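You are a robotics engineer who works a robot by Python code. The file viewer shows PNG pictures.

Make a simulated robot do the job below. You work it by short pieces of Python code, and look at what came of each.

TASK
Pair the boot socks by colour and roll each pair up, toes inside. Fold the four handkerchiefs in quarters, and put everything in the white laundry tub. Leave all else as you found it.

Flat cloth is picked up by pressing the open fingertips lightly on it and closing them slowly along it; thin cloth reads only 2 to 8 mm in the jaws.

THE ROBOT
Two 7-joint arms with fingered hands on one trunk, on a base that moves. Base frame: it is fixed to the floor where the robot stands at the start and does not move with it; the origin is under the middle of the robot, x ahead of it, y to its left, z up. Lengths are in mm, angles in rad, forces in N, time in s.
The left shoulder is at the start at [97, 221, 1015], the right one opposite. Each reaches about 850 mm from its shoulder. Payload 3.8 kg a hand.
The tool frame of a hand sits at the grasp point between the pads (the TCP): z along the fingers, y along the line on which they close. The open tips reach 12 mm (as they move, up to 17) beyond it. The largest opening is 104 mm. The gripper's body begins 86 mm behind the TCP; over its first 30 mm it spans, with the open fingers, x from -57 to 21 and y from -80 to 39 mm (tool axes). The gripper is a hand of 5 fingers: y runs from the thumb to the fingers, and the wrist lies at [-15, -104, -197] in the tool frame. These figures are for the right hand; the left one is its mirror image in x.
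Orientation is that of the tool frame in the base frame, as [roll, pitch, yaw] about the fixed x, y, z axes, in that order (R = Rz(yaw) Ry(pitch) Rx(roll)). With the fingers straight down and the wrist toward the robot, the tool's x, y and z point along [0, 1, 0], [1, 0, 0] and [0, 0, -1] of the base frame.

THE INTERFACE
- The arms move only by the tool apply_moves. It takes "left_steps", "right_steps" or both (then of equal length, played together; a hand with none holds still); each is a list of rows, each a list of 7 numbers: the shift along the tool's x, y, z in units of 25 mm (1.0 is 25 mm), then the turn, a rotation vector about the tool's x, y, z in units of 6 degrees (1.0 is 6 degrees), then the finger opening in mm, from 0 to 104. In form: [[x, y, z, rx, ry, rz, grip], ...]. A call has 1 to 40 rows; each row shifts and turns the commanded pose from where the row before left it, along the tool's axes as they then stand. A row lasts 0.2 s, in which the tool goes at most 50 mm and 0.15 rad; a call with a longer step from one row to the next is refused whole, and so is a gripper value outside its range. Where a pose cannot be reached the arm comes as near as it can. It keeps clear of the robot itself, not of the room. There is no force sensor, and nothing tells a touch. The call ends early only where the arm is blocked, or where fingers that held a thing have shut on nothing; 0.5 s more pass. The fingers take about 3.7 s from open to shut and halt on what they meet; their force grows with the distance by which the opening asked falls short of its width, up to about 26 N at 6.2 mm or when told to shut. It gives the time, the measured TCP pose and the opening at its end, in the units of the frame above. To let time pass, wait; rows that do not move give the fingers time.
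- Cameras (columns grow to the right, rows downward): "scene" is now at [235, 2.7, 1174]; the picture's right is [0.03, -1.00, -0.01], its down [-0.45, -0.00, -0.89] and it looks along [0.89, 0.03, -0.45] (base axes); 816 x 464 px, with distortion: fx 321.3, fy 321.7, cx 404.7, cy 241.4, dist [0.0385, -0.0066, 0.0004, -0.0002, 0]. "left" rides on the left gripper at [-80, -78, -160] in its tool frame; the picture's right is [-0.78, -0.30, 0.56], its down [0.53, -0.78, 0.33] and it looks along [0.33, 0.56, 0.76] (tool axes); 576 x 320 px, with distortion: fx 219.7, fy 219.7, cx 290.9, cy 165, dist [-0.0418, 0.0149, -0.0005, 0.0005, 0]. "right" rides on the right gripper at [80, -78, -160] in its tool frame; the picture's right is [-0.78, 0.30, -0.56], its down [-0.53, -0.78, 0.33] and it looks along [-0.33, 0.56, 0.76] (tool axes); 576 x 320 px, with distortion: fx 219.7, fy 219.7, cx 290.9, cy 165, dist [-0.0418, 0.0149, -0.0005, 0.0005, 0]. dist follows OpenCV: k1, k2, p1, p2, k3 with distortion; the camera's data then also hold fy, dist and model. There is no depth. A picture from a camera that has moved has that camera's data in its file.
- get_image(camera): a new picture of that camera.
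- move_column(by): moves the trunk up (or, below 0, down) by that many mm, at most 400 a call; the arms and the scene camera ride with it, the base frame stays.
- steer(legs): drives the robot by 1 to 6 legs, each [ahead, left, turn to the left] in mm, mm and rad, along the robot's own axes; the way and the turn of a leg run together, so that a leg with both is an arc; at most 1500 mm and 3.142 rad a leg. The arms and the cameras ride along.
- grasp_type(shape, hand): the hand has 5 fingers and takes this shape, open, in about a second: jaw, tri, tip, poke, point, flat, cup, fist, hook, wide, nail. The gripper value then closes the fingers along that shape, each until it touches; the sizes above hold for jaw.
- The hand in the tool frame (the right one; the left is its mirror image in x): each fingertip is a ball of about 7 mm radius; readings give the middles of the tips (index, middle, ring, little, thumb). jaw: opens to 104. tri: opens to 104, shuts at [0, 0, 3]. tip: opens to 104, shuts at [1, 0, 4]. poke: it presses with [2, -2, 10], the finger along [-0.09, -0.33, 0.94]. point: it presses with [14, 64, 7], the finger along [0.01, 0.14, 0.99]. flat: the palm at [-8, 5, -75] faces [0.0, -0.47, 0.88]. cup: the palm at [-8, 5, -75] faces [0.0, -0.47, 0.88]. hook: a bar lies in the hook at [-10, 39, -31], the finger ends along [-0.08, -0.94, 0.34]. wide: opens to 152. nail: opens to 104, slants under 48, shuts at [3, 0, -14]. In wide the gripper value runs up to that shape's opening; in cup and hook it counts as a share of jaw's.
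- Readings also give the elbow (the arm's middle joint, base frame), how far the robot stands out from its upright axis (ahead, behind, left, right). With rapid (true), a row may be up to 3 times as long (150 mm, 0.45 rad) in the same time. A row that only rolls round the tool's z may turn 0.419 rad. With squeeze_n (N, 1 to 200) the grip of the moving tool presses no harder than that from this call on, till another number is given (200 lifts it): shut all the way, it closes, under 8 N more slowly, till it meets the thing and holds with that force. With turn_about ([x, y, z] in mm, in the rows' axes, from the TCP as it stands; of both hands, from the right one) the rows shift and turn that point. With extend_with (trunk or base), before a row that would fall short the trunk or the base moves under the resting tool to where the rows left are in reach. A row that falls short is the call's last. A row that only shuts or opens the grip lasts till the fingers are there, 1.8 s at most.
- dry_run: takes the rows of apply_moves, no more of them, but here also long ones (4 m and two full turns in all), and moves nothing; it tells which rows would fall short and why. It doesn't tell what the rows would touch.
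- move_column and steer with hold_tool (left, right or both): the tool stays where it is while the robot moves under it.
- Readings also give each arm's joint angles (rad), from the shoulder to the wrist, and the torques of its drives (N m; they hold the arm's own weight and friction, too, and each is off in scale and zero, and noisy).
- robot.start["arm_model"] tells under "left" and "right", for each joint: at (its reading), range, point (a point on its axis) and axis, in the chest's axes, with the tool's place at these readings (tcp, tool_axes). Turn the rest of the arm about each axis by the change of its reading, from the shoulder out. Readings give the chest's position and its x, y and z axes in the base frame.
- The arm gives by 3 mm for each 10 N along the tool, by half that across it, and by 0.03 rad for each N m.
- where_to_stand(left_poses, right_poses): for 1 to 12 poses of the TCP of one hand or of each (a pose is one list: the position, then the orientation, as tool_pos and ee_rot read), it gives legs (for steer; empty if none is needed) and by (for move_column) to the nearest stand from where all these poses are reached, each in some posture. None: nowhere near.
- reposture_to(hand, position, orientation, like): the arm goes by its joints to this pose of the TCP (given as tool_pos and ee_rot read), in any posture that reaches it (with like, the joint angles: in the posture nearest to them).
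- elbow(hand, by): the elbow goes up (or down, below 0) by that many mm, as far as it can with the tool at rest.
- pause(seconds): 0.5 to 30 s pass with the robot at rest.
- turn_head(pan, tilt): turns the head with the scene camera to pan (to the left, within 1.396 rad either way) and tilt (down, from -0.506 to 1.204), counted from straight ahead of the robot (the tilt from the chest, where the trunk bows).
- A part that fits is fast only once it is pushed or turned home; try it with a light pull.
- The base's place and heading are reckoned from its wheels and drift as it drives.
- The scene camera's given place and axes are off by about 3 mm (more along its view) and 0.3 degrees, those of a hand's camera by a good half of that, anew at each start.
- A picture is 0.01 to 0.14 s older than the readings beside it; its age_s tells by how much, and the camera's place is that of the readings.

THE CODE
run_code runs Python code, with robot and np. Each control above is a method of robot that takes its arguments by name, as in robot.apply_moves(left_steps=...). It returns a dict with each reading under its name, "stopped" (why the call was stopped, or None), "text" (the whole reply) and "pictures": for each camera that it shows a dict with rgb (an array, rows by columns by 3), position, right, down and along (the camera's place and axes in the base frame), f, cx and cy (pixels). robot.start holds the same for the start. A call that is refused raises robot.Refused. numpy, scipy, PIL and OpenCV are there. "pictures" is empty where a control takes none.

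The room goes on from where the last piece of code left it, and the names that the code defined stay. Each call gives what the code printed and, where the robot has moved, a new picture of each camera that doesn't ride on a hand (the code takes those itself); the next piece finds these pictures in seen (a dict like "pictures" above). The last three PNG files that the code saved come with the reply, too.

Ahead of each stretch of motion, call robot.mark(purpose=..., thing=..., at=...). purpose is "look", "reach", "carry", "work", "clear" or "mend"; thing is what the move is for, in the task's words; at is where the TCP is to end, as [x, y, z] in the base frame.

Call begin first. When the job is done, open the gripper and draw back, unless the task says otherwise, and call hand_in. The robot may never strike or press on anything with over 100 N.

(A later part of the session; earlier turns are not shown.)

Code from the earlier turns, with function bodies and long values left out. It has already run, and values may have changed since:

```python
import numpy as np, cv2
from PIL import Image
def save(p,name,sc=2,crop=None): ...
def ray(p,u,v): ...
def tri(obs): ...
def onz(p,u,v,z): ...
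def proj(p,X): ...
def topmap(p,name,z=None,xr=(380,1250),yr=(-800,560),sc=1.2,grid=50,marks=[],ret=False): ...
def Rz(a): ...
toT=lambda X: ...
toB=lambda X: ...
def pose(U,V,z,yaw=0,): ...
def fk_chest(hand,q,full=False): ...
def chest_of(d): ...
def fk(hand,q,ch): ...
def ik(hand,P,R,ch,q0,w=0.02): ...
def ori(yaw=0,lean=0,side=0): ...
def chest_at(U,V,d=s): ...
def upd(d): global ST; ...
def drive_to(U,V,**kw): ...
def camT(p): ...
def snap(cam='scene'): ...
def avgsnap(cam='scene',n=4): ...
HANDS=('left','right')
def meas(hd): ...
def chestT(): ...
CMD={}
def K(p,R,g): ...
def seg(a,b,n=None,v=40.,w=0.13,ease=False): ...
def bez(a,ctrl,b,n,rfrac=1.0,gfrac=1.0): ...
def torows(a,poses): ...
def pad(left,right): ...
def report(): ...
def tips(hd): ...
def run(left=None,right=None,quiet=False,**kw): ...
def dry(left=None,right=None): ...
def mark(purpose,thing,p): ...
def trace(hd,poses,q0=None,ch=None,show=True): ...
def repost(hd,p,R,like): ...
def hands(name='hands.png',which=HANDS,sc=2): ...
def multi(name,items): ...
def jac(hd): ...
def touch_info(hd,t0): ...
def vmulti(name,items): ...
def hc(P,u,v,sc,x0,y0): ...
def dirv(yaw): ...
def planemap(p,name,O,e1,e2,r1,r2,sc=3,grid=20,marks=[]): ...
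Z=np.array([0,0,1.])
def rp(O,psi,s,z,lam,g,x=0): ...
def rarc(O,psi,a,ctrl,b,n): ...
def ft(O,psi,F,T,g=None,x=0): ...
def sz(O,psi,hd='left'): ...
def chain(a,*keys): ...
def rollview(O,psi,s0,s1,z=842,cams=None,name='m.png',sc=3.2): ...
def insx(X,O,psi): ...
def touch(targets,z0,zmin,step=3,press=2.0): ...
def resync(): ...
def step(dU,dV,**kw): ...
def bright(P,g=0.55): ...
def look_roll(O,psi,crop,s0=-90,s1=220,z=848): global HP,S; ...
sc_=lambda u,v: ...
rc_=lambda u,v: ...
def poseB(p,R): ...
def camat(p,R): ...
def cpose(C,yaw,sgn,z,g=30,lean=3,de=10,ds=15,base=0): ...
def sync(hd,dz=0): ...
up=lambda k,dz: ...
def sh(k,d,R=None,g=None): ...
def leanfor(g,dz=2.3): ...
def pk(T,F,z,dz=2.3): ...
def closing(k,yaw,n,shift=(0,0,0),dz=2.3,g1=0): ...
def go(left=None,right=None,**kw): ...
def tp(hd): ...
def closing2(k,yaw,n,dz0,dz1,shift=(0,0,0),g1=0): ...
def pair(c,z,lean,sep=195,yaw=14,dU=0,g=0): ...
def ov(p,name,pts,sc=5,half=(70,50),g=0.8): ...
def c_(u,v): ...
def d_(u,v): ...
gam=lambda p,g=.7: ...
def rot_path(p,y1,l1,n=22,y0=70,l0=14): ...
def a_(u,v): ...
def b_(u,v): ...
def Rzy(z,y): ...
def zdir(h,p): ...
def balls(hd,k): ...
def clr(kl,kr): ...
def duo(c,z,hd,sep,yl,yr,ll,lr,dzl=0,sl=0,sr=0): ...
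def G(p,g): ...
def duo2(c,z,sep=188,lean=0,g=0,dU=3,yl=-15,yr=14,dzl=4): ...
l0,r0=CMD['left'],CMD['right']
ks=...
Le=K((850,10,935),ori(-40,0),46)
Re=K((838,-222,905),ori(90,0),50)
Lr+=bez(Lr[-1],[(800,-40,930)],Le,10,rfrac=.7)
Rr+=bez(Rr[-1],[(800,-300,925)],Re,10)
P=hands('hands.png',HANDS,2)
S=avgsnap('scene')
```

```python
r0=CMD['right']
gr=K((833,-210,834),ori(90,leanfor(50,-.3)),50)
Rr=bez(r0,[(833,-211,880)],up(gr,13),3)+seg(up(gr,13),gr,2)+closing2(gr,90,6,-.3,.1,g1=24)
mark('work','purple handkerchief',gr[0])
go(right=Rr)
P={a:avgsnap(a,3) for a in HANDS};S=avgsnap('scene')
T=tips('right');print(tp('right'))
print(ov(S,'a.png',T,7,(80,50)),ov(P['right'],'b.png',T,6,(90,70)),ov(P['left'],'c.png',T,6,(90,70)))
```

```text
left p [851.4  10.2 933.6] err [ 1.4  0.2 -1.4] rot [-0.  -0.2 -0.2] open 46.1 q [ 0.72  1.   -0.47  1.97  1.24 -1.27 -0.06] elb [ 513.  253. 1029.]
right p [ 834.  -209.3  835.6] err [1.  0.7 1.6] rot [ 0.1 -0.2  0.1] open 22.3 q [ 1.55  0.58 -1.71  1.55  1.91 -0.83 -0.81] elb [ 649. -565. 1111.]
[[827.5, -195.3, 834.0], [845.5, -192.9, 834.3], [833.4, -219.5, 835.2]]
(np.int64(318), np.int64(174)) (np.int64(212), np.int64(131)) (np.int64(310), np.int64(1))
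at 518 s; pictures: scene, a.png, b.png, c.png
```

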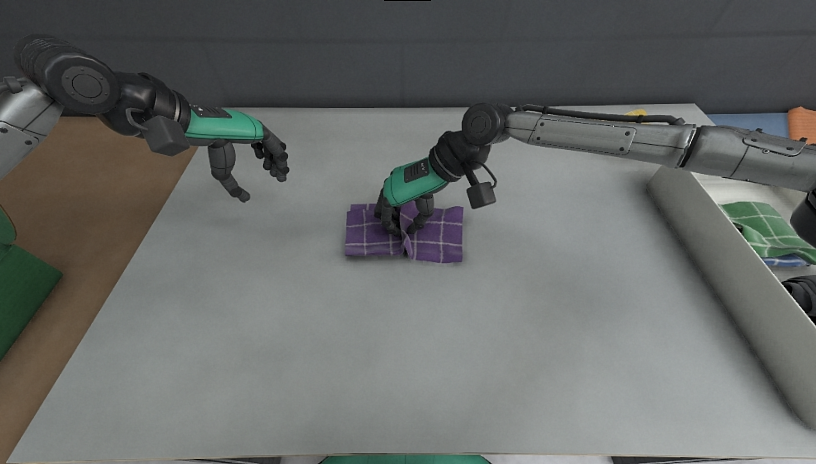

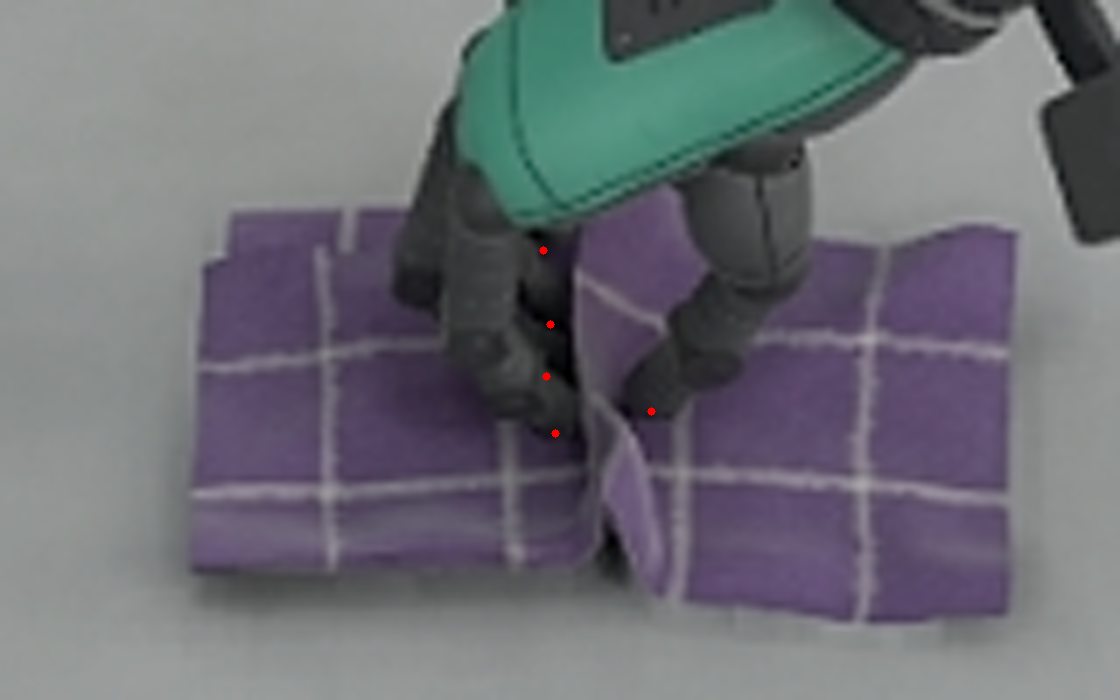

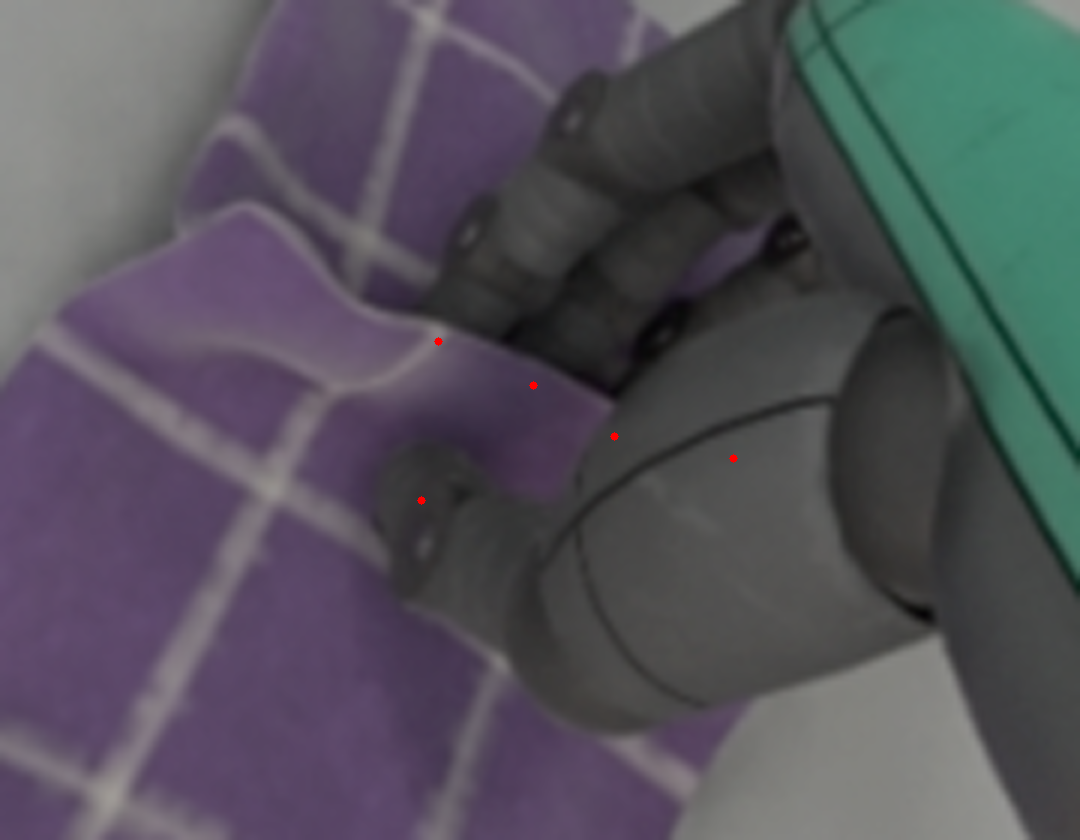

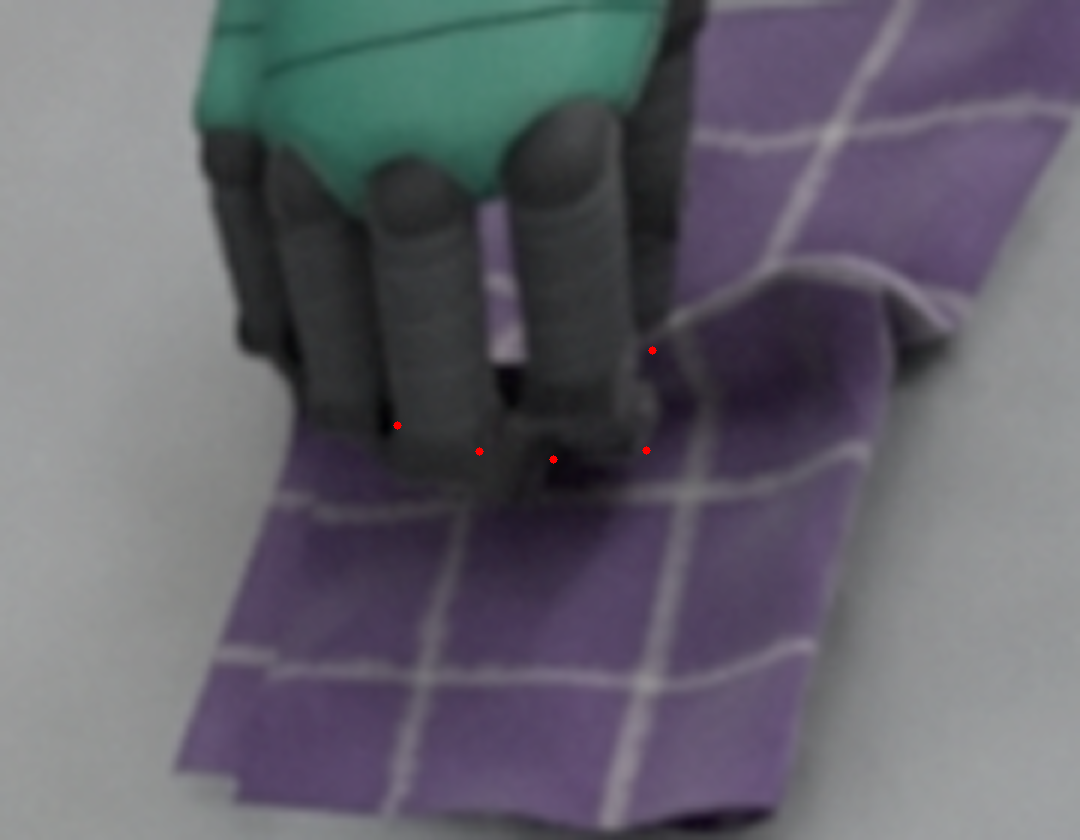

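```python
k=CMD['right']
rows=closing2(k,90,6,0.1,0.3,g1=0);rows+=[rows[-1]]*2
a=rows[-1]
rows+=chain(a,(K((833,-210,850),ori(90,0),0),2),(K((840,-215,990),ori(90,0),0),6))
mark('work','purple handkerchief',rows[-1][0])
go(right=rows)
P={a:avgsnap(a,3) for a in HANDS};S=avgsnap('scene')
T=tips('right')-Z*40
print(ov(S,'a.png',T,6,(80,70)),ov(P['right'],'b.png',T,4,(140,110)))
```

```text
left p [851.7  10.1 933.4] err [ 1.7  0.1 -1.6] rot [-0.  -0.2 -0.2] open 46.1 q [ 0.72  1.   -0.47  1.97  1.24 -1.27 -0.07] elb [ 513.  253. 1030.]
right p [ 840.5 -214.7  990.4] err [0.5 0.3 0.4] rot [-0.  -0.3 -0.2] open 13.0 q [ 1.79  0.62 -1.59  1.6   2.03 -1.07 -0.69] elb [ 646. -575. 1177.]
(np.int64(323), np.int64(103)) (np.int64(139), np.int64(102))
at 522 s; pictures: scene, a.png, b.png
```

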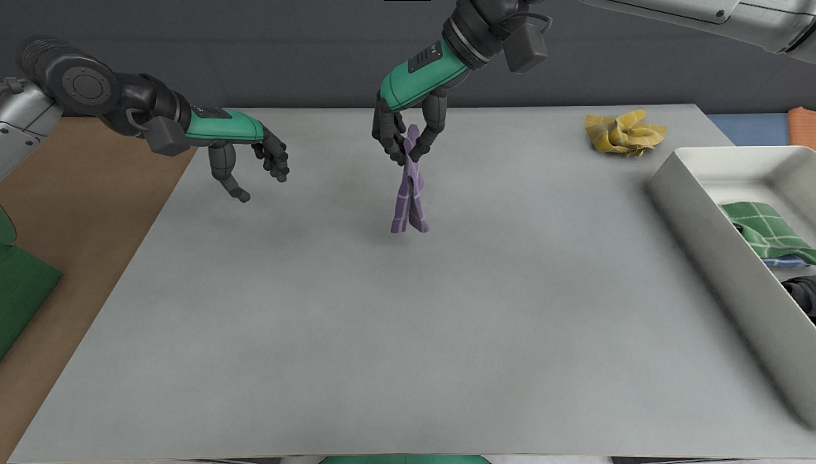

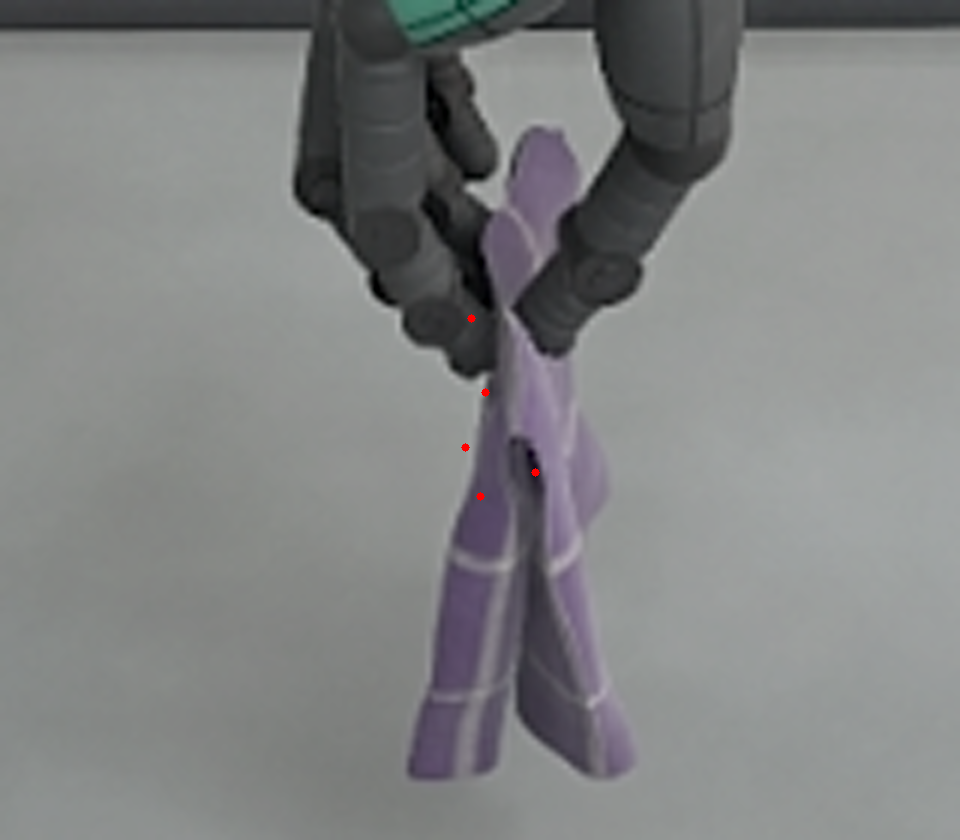

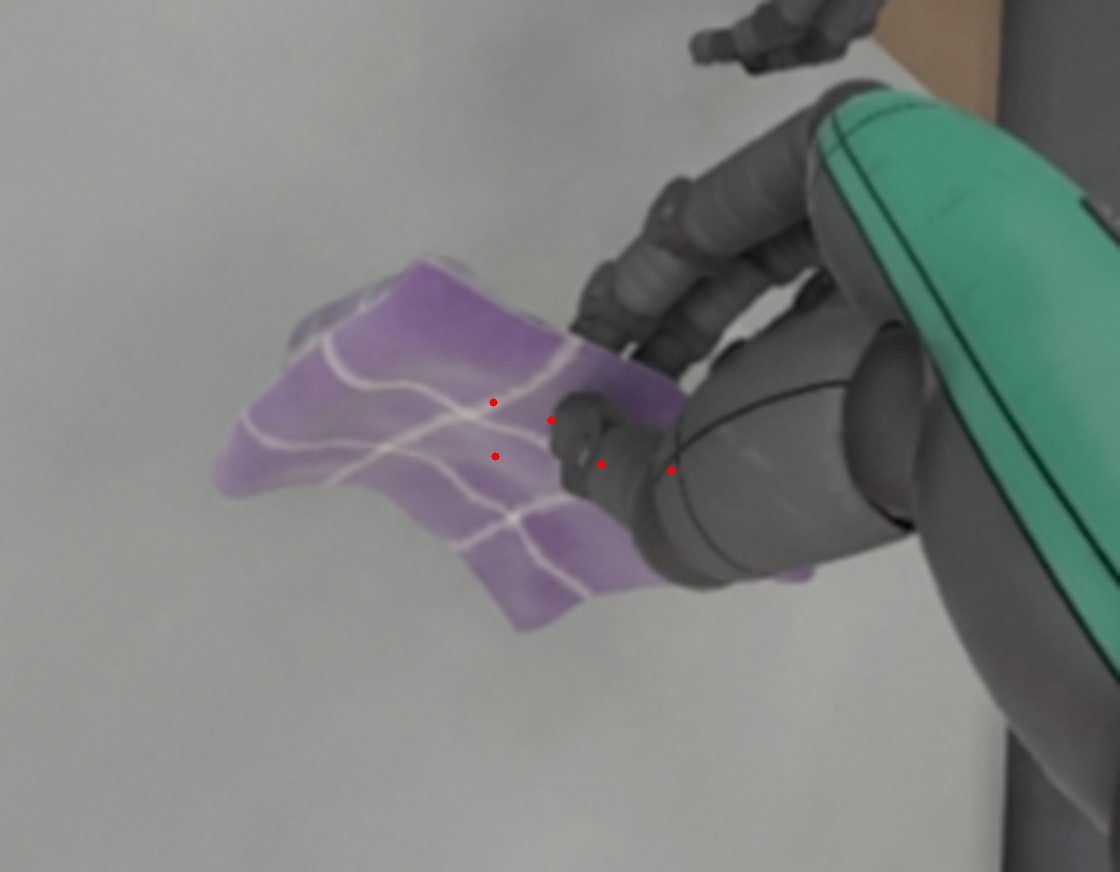

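```python
a=CMD['right']
b=K((902,-788,1010),ori(0,30),0)
mark('carry','purple handkerchief',b[0])
rows=bez(a,[(850,-480,1085),(905,-780,1105)],b,20)
o=trace('right',rows[3::4])
go(right=rows)
P=hands('hands.png',['right']);S=avgsnap('scene');save(S,'a.png',4,(600,80,816,330))
```

```text
[ 847. -332. 1026.] e 0 0 q [ 1.84  1.03 -1.57  1.84  1.97 -0.99 -0.56] margin 0.67 elbow [ 565. -664. 1179.]
[ 858. -450. 1053.] e 0 0 q [ 1.86  1.36 -1.54  1.9   1.95 -0.92 -0.52] margin 0.61 elbow [ 481. -707. 1170.]
[ 872. -571. 1070.] e 0 0 q [ 1.86  1.56 -1.54  1.83  1.95 -0.84 -0.52] margin 0.69 elbow [ 423. -719. 1161.]
[ 889. -692. 1069.] e 0 0 q [ 1.85  1.65 -1.57  1.65  1.95 -0.7  -0.51] margin 0.86 elbow [ 398. -721. 1156.]
[ 902. -788. 1010.] e 0 0 q [ 1.76  1.66 -1.69  1.5   2.   -0.37 -0.47] margin 0.86 elbow [ 395. -721. 1152.]
left p [851.5  10.2 933.5] err [ 1.5  0.2 -1.5] rot [-0.  -0.2 -0.2] open 46.1 q [ 0.73  1.   -0.47  1.98  1.24 -1.28 -0.06] elb [ 514.  254. 1027.]
right p [ 902.  -788.1 1009.3] err [-0.  -0.1 -0.7] rot [-0.1  0.  -0. ] open 13.0 q [ 1.62  1.66 -1.56  1.51  2.01 -0.36 -0.46] elb [ 395. -721. 1152.]
at 527 s; pictures: scene, hands.png, a.png
```

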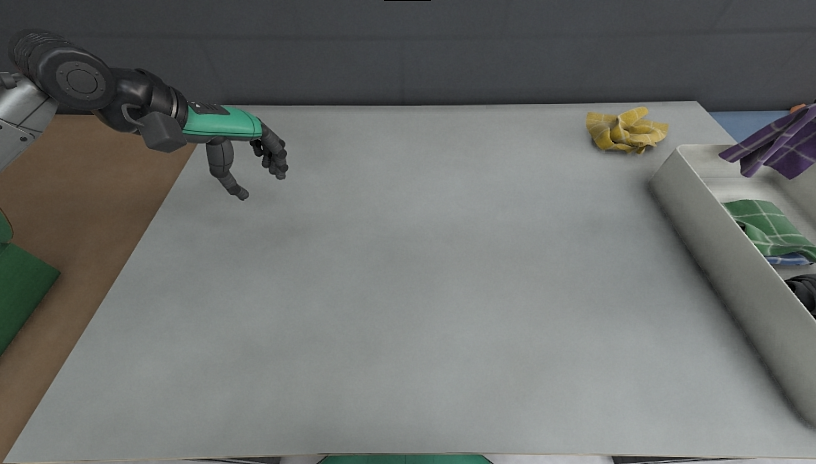

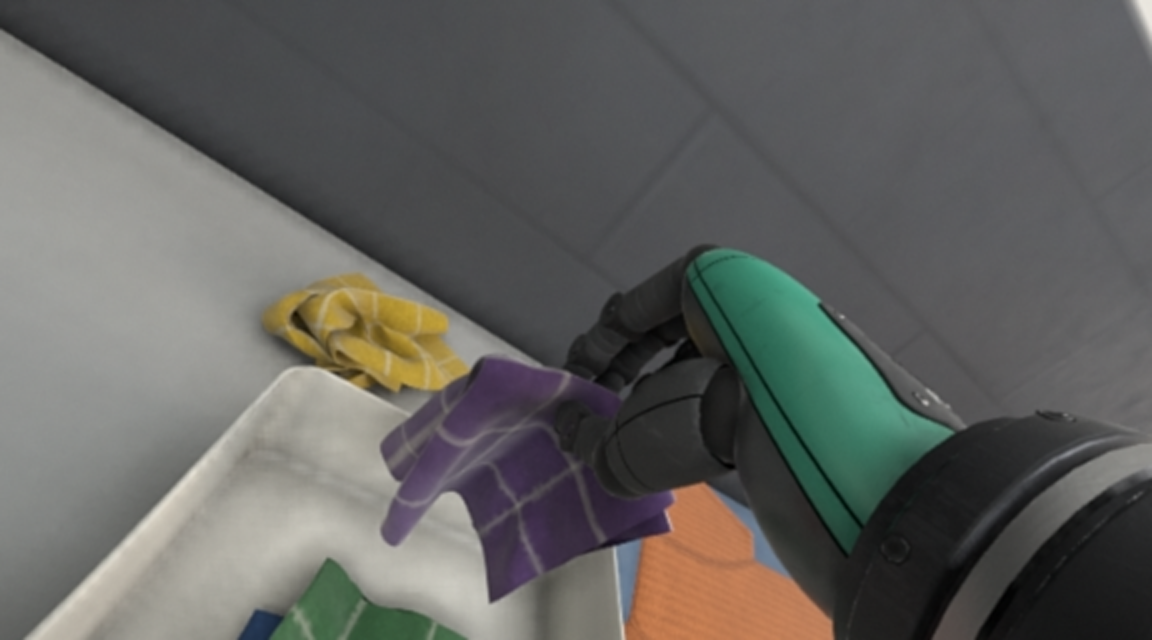

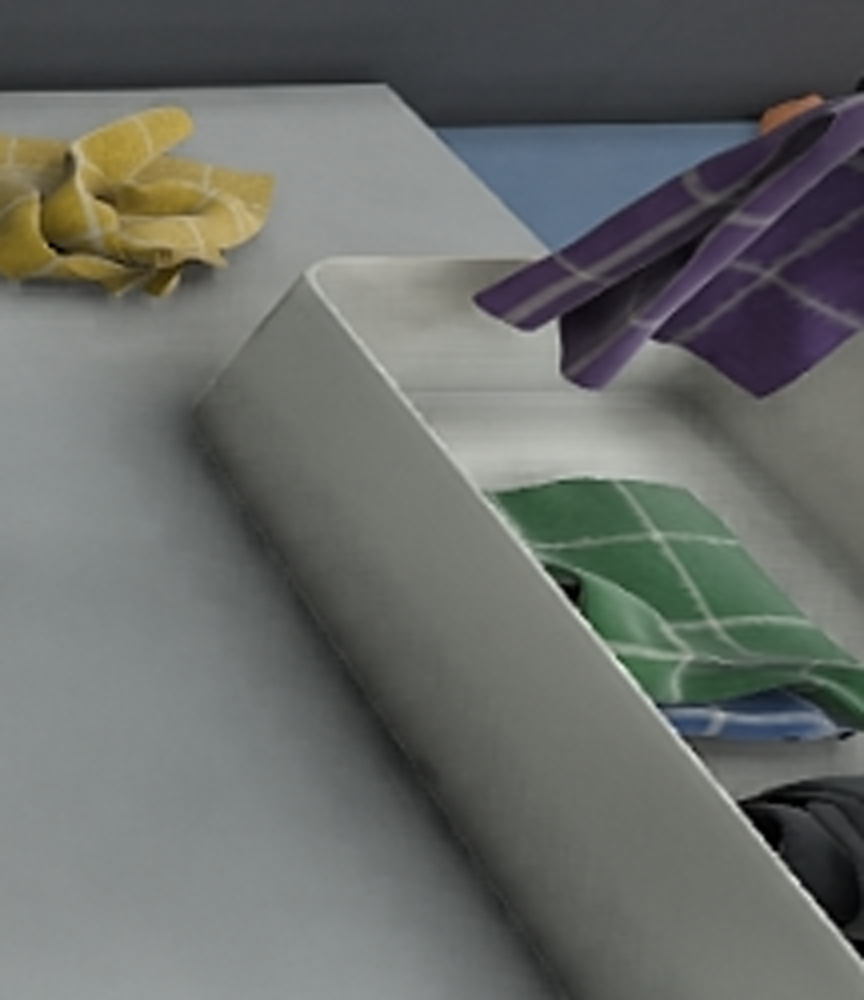

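```python
def a_(u,v):return (S,600+u/4-.5,80+v/4-.5)
def b_(u,v):return (P['right'],u/2-.5,v/2-.5)
for n,o in dict(outer=[a_(478,300),b_(383,448)],inner=[a_(597,388),b_(393,545)],free=[a_(762,397),b_(490,602)],gline=[a_(615,483),b_(440,622)]).items():
    X,r=tri(o);print(n,X.round(1),r)
print(tri([(PR_,u,v) for PR_,u,v in [(P['right'],329/2,559/2),(SRp,463/2,347/2)]]) if 'SRp' in globals() else '')
for z in (850,865,880):print(onz(*b_(329,559),z).round())
```

```text
outer [ 925.9 -737.7  915.1] [2.3, 2.3]
inner [ 880.8 -762.3  909.3] [0.4, 0.4]
free [ 870.7 -815.6  912.7] [0.7, 0.7]
gline [ 883.3 -818.1  852.9] [0.8, 0.8]

[ 897. -748.  850.]
[ 888. -745.  865.]
[ 880. -743.  880.]
at 527 s; pictures: none, as the robot has not moved
```

```python
a=CMD['right'];V=-786
mark('carry','purple handkerchief',(778,V,884))
rows=chain(a,(K((920,V,985),ori(0,30),0),2),(K((920,V,956),ori(0,30),0),2),(K((875,V,928),ori(0,29),0),3),(K((824,V,901),ori(0,27),0),3),(K((780,V,884),ori(0,25),0),3))
go(right=rows)
P=hands('hands.png',['right']);S=avgsnap('scene');save(S,'a.png',4,(600,80,816,330))
```

```text
left p [851.4  10.1 933.7] err [ 1.4  0.1 -1.3] rot [-0.  -0.2 -0.2] open 46.1 q [ 0.73  1.   -0.47  1.98  1.24 -1.28 -0.06] elb [ 514.  254. 1027.]
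right p [ 780.5 -785.2  882.2] err [ 0.5  0.8 -1.8] rot [ 0.3 -0.1 -0.1] open 13.0 q [ 1.74  1.95 -1.98  1.73  2.48 -0.22 -1.06] elb [ 310. -708. 1137.]
at 530 s; pictures: scene, hands.png, a.png
```

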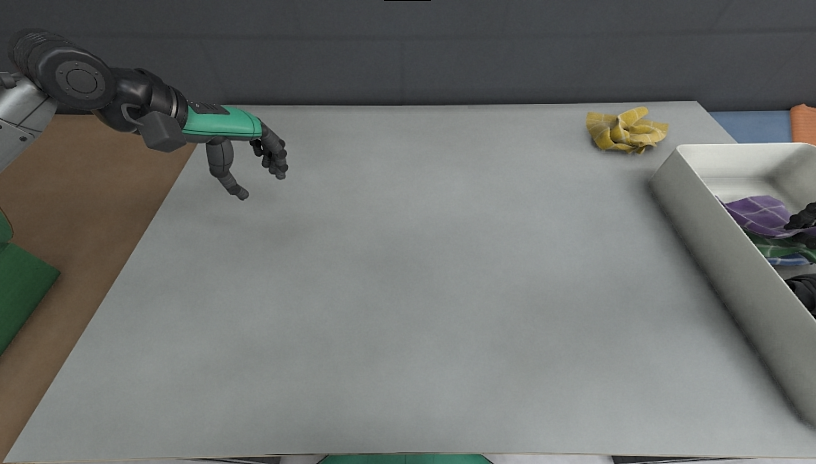

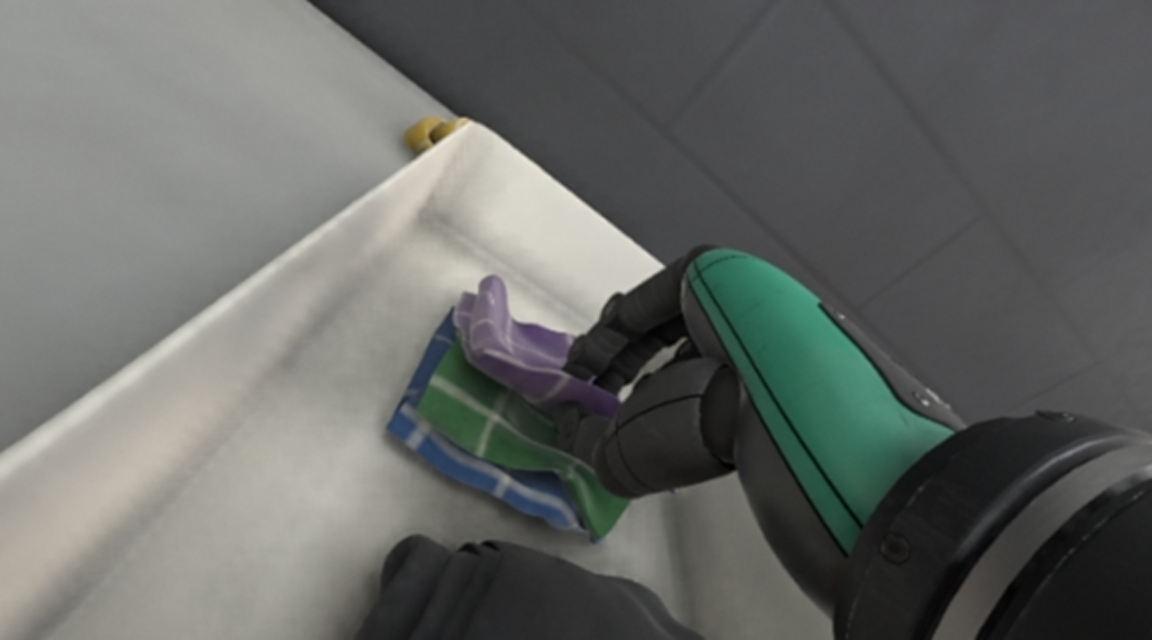

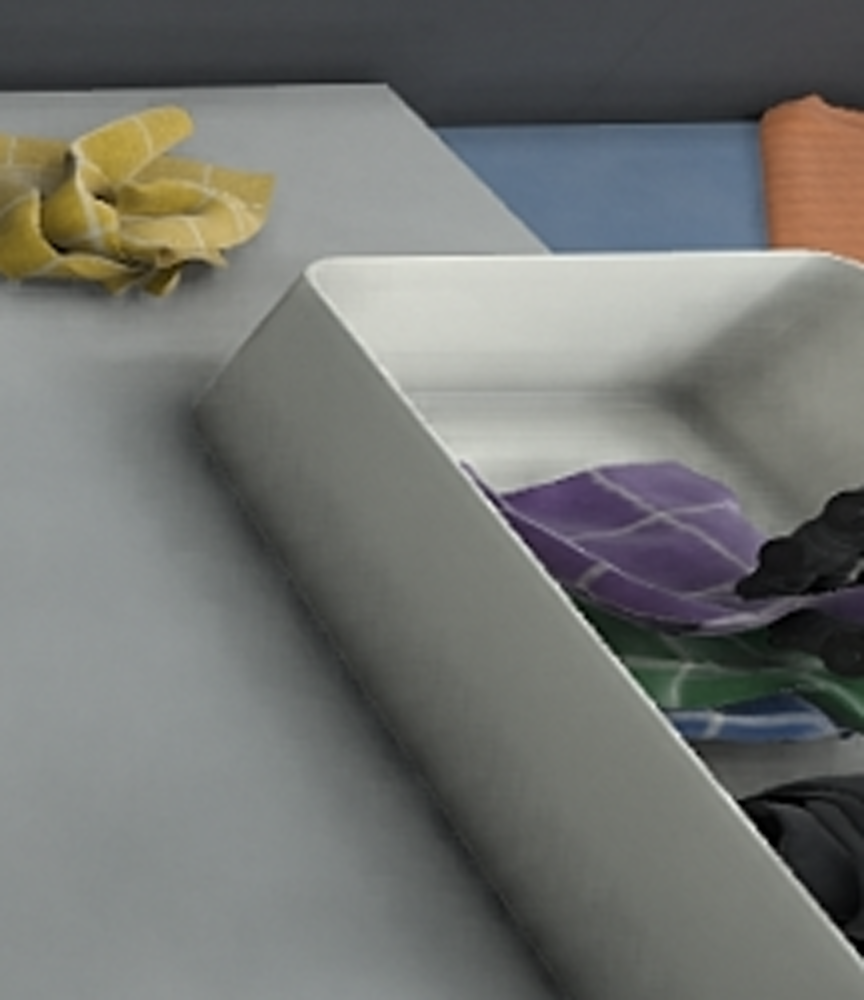

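```python
a=CMD['right'];V=-786
mark('clear','purple handkerchief',(800,-770,1010))
rows=chain(a,(K((772,V,880),ori(0,8),26),5),(K((764,V,884),ori(0,-6),27),2),(K((762,V,922),ori(0,-4),29),2),(K((795,-772,1010),ori(0,8),34),3))
go(right=rows)
P=hands('hands.png',['right'],2);S=avgsnap('scene');save(S,'a.png',4,(600,80,816,330));save(P['right'],'b.png',7,(160,160,300,300))
```

```text
left p [851.7   9.9 933.4] err [ 1.7 -0.1 -1.6] rot [-0.  -0.2 -0.2] open 46.1 q [ 0.73  1.   -0.47  1.98  1.24 -1.28 -0.06] elb [ 514.  254. 1027.]
right p [ 795.9 -771.5 1008.8] err [ 0.9  0.5 -1.2] rot [-0.  -0.1 -0.2] open 34.9 q [ 1.16  1.88 -1.06  1.72  1.86 -0.76 -0.19] elb [ 343. -713. 1198.]
at 532 s; pictures: scene, hands.png, a.png, b.png
```

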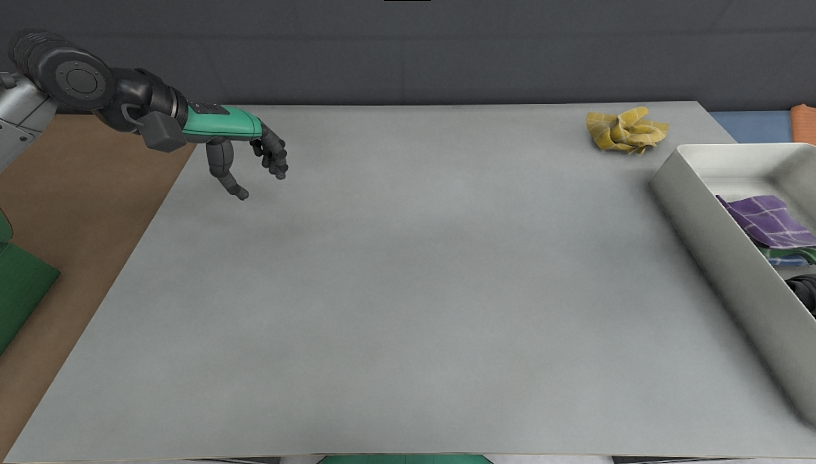

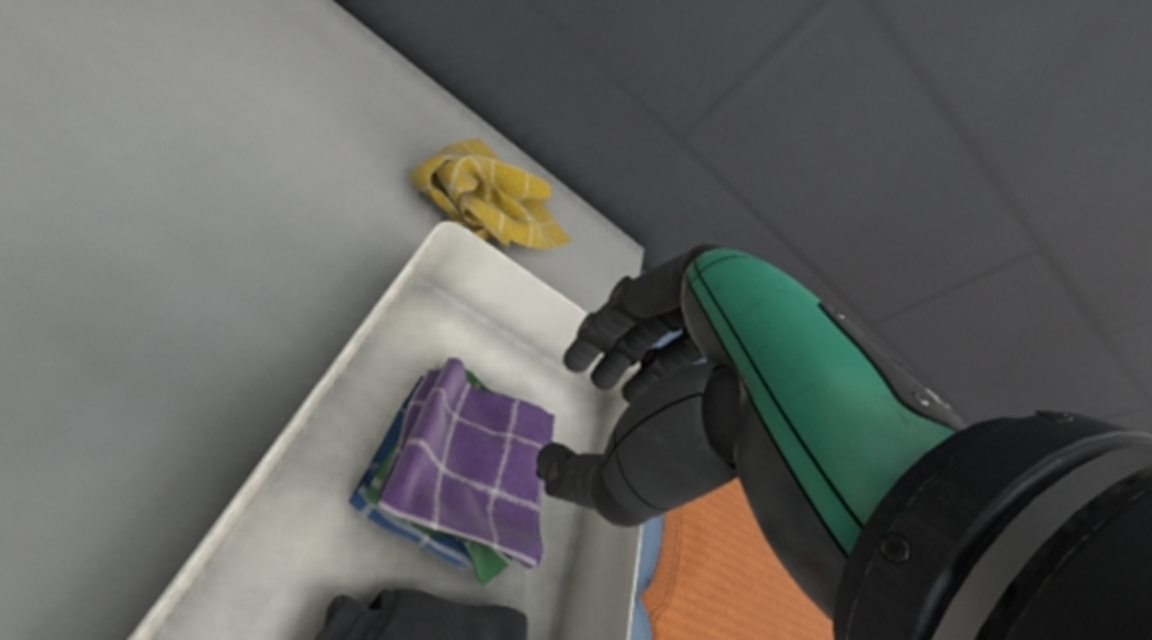

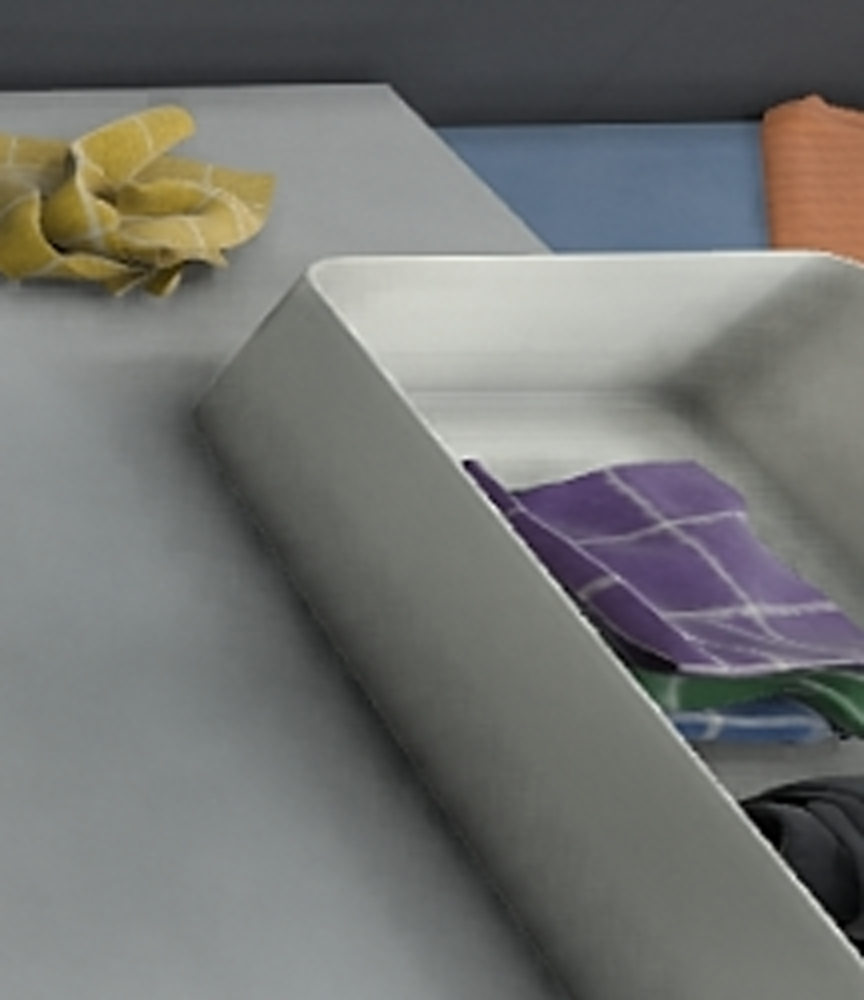

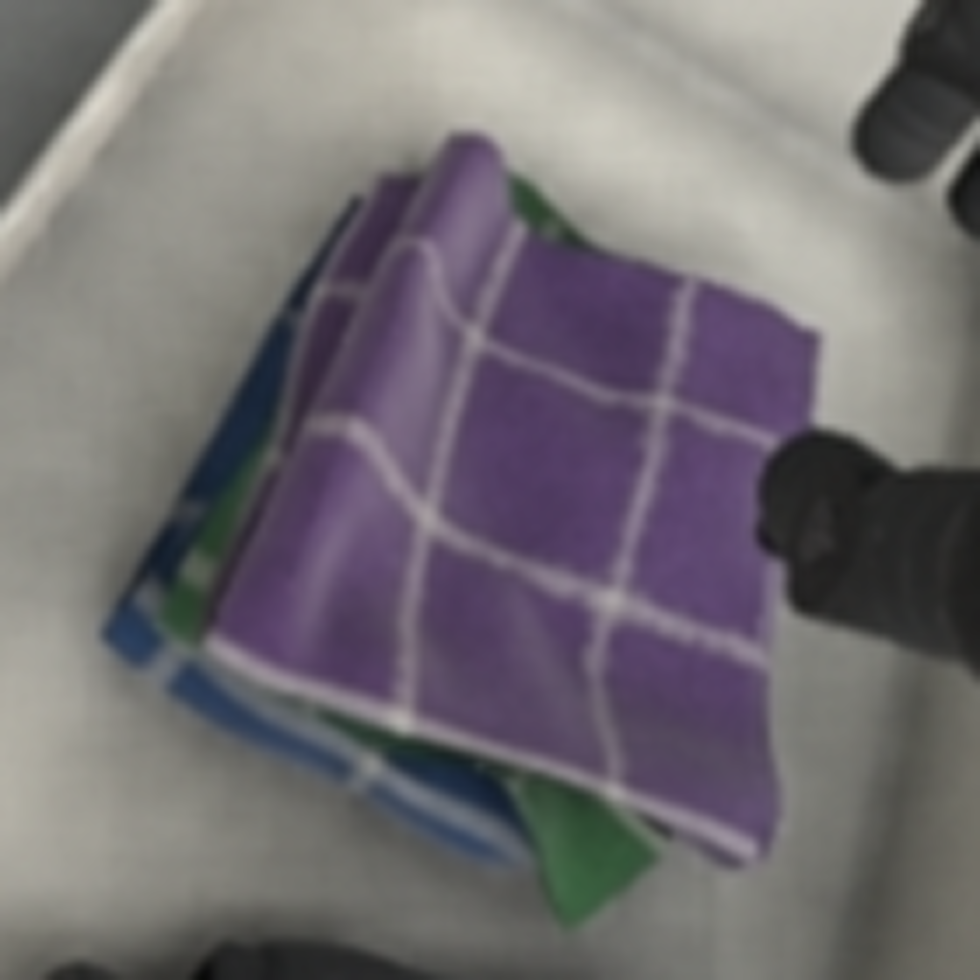

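```python
PY1=P['right'];SY=S
a=CMD['right']
b=K((1030,-655,935),ori(-25,12),40)
mark('reach','yellow handkerchief',b[0])
rows=bez(a,[(930,-690,1030)],b,8)
go(right=rows)
PY2=avgsnap('right',8);save(PY2,'hands.png',2)
save(gam(PY1,.85),'a.png',11,(200,60,295,135));save(gam(SY,.85),'b.png',11,(580,98,678,162))
```

```text
left p [851.2   9.9 933.9] err [ 1.2 -0.1 -1.1] rot [-0.  -0.2 -0.2] open 46.1 q [ 0.73  1.   -0.47  1.98  1.24 -1.28 -0.06] elb [ 514.  254. 1027.]
right p [1030.4 -654.7  935.5] err [0.4 0.3 0.5] rot [ 0.1 -0.1  0.2] open 40.0 q [ 1.21  0.94 -0.93  1.27  0.67 -1.03  0.78] elb [ 569. -650. 1076.]
at 535 s; pictures: scene, hands.png, a.png, b.png
```

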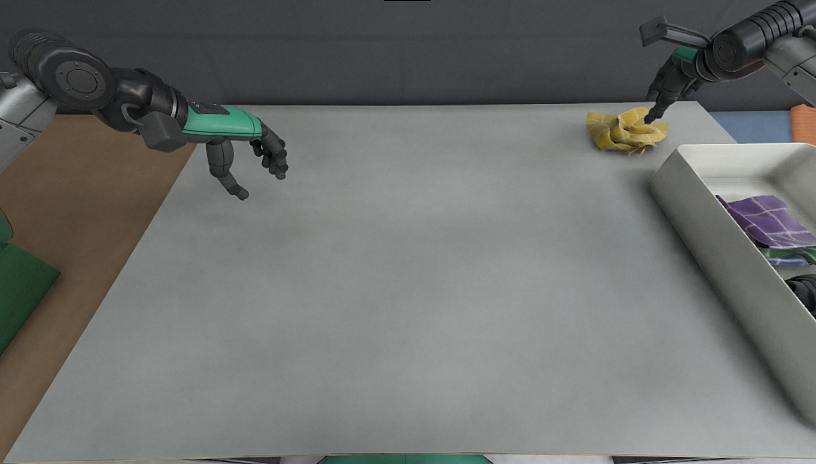

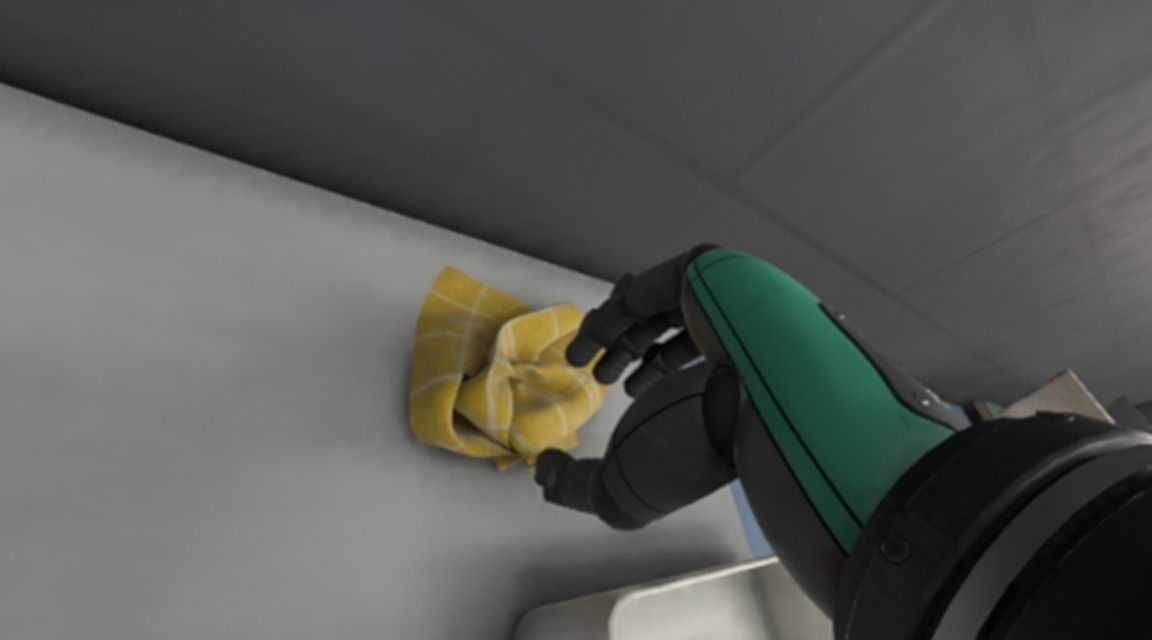

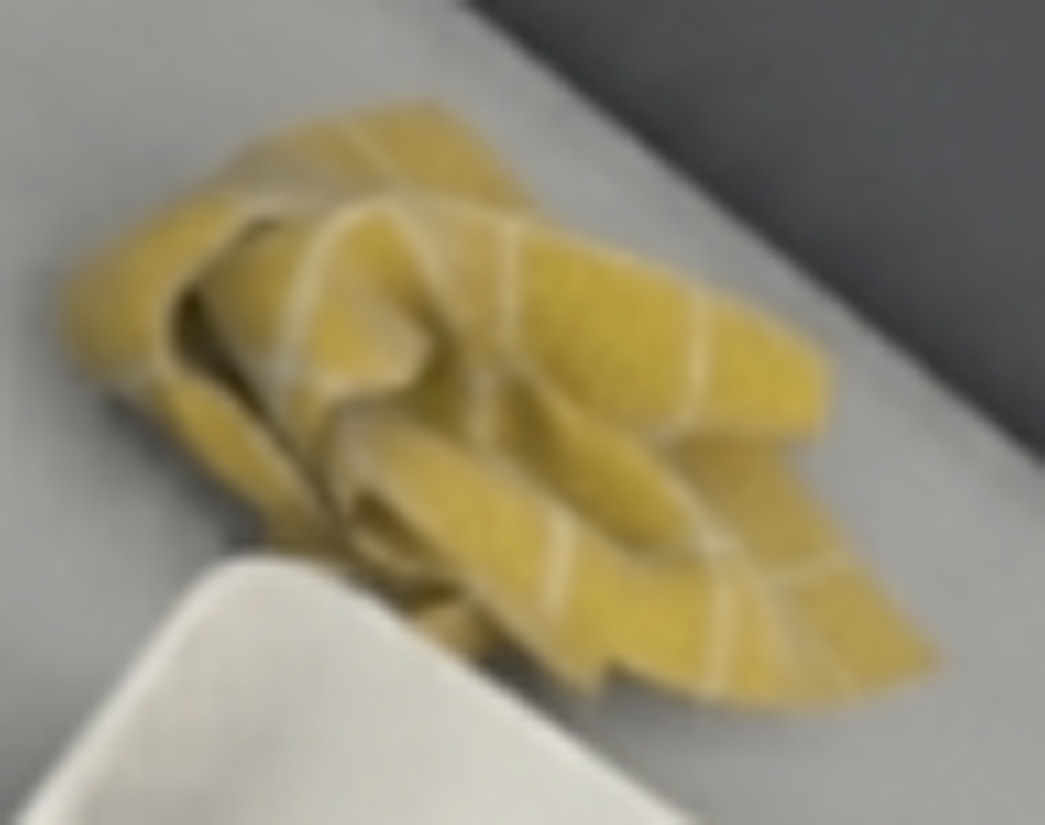

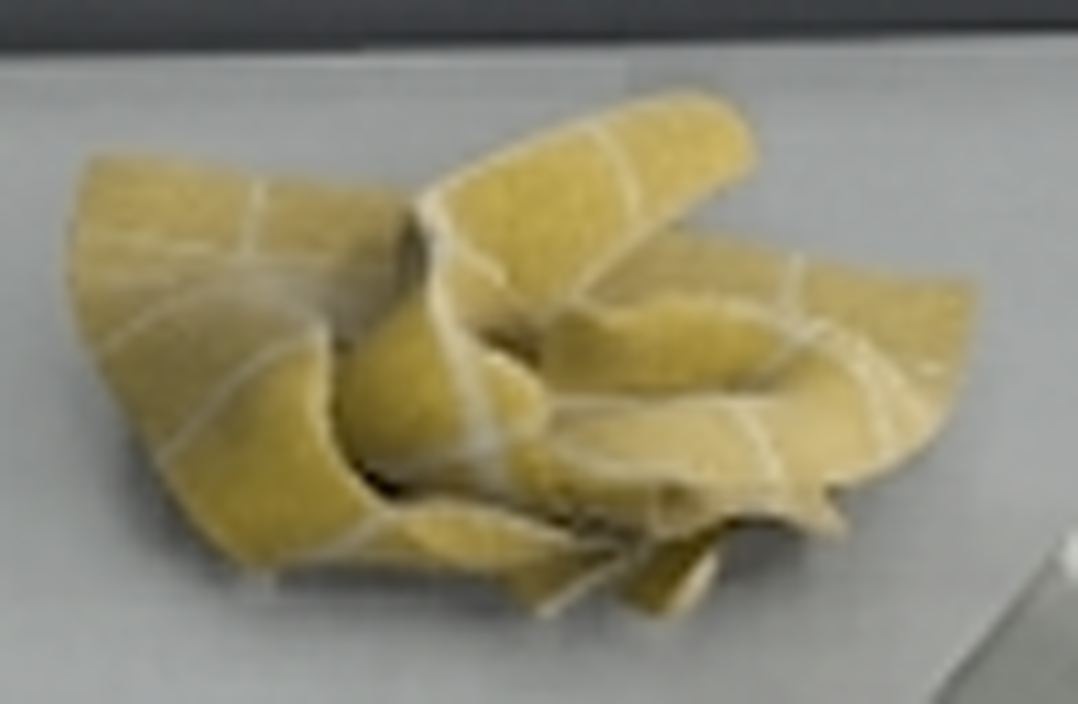

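```python
def enh(p,crop,sc,name,ch=None):
    im=p['rgb'][crop[1]:crop[3],crop[0]:crop[2]].astype(np.float32)
    im=cv2.resize(im,None,fx=sc,fy=sc,interpolation=cv2.INTER_CUBIC)
    bl=cv2.GaussianBlur(im,(0,0),sc*2.0);im=im+1.2*(im-bl)
    Image.fromarray(np.clip((im-20)*1.3,0,255).astype(np.uint8)).save(name)
enh(PY2,(195,125,315,245),9,'a.png')
def a_(u,v):return (SY,580+u/11-.5,98+v/11-.5)
def b_(u,v):return (PY1,200+u/11-.5,60+v/11-.5)
def c_(u,v):return (PY2,u/2-.5,v/2-.5)
for n,o in dict(cornerL=[a_(92,157),b_(430,100),c_(447,267)],l127=[a_(160,462),c_(412,396)],l127top=[a_(322,330),c_(462,374)],l172=[a_(265,572),c_(425,445)],tip=[a_(545,615),c_(500,470)]).items():
    X,r=tri(o);print(n,X.round(1),r)
```

```text
cornerL [1187.2 -646.9  830.9] [4.8, 4.7, 0.7]
l127 [1074.  -618.4  842.3] [0.3, 0.3]
l127top [1078.7 -637.7  867.9] [0.0, 0.0]
l172 [1046.4 -629.   837.8] [1.3, 1.3]
tip [1033.2 -676.1  836.9] [1.5, 1.5]
at 535 s; pictures: a.png
```

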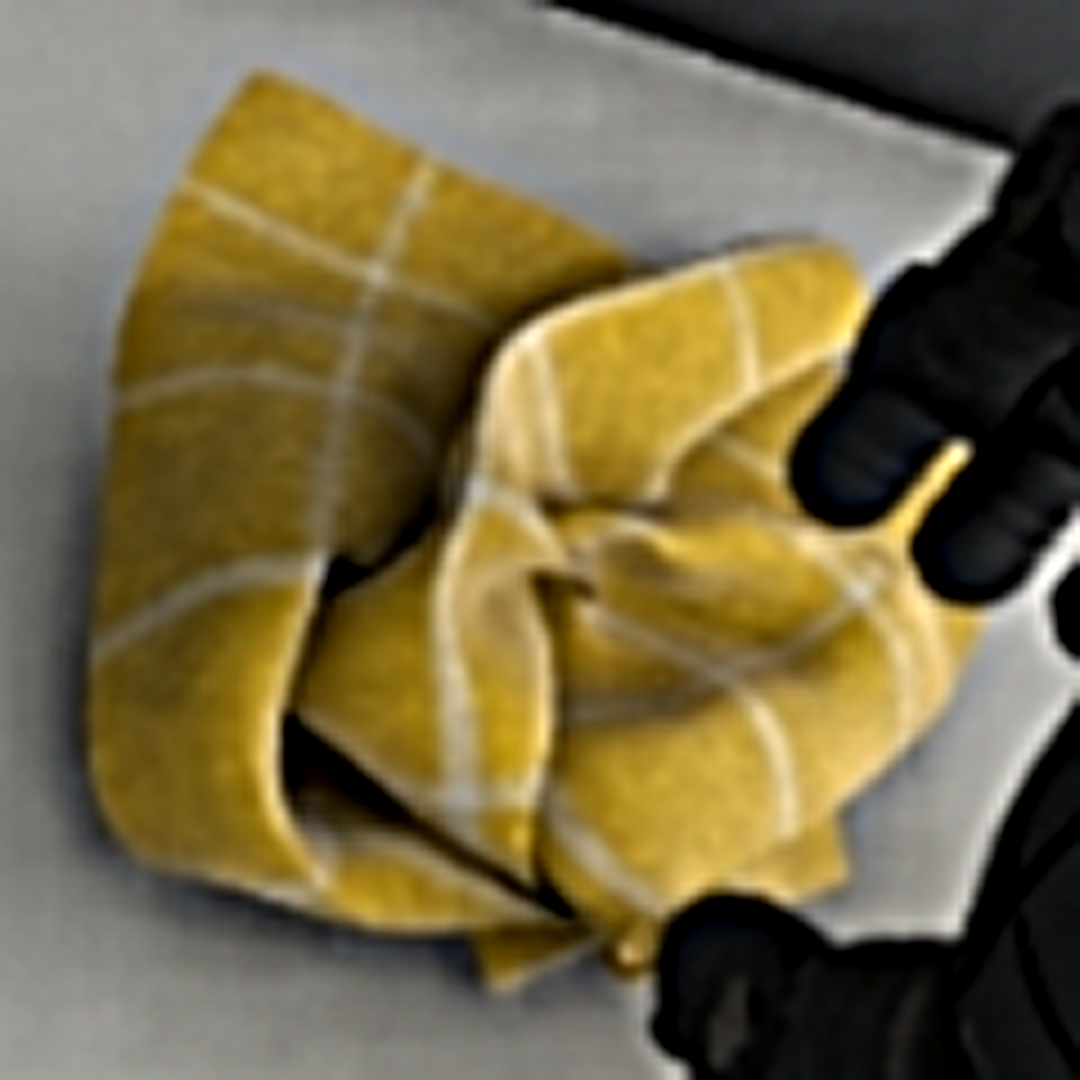

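```python
a=CMD['right']
g=K((1062,-642,851),ori(-42,16),46)
mark('reach','yellow handkerchief',g[0])
rows=bez(a,[(1052,-636,900)],g,5,rfrac=.8,gfrac=.5)
rows+=seg(g,K(g[0],g[1],0),8)+[K(g[0],g[1],0)]*2
go(right=rows)
P=hands('hands.png',['right'],2);S=avgsnap('scene');save(S,'a.png',6,(540,60,710,180))
```

```text
left p [851.7  10.1 933.4] err [ 1.7  0.1 -1.6] rot [-0.  -0.2 -0.2] open 46.1 q [ 0.73  1.   -0.47  1.98  1.24 -1.28 -0.06] elb [ 514.  254. 1027.]
right p [1062.7 -641.5  850.6] err [ 0.7  0.5 -0.4] rot [-0.2 -0.2  0.2] open 11.9 q [ 1.17  0.67 -1.    0.99  0.26 -1.04  1.2 ] elb [ 611. -591. 1041.]
at 539 s; pictures: scene, hands.png, a.png
```

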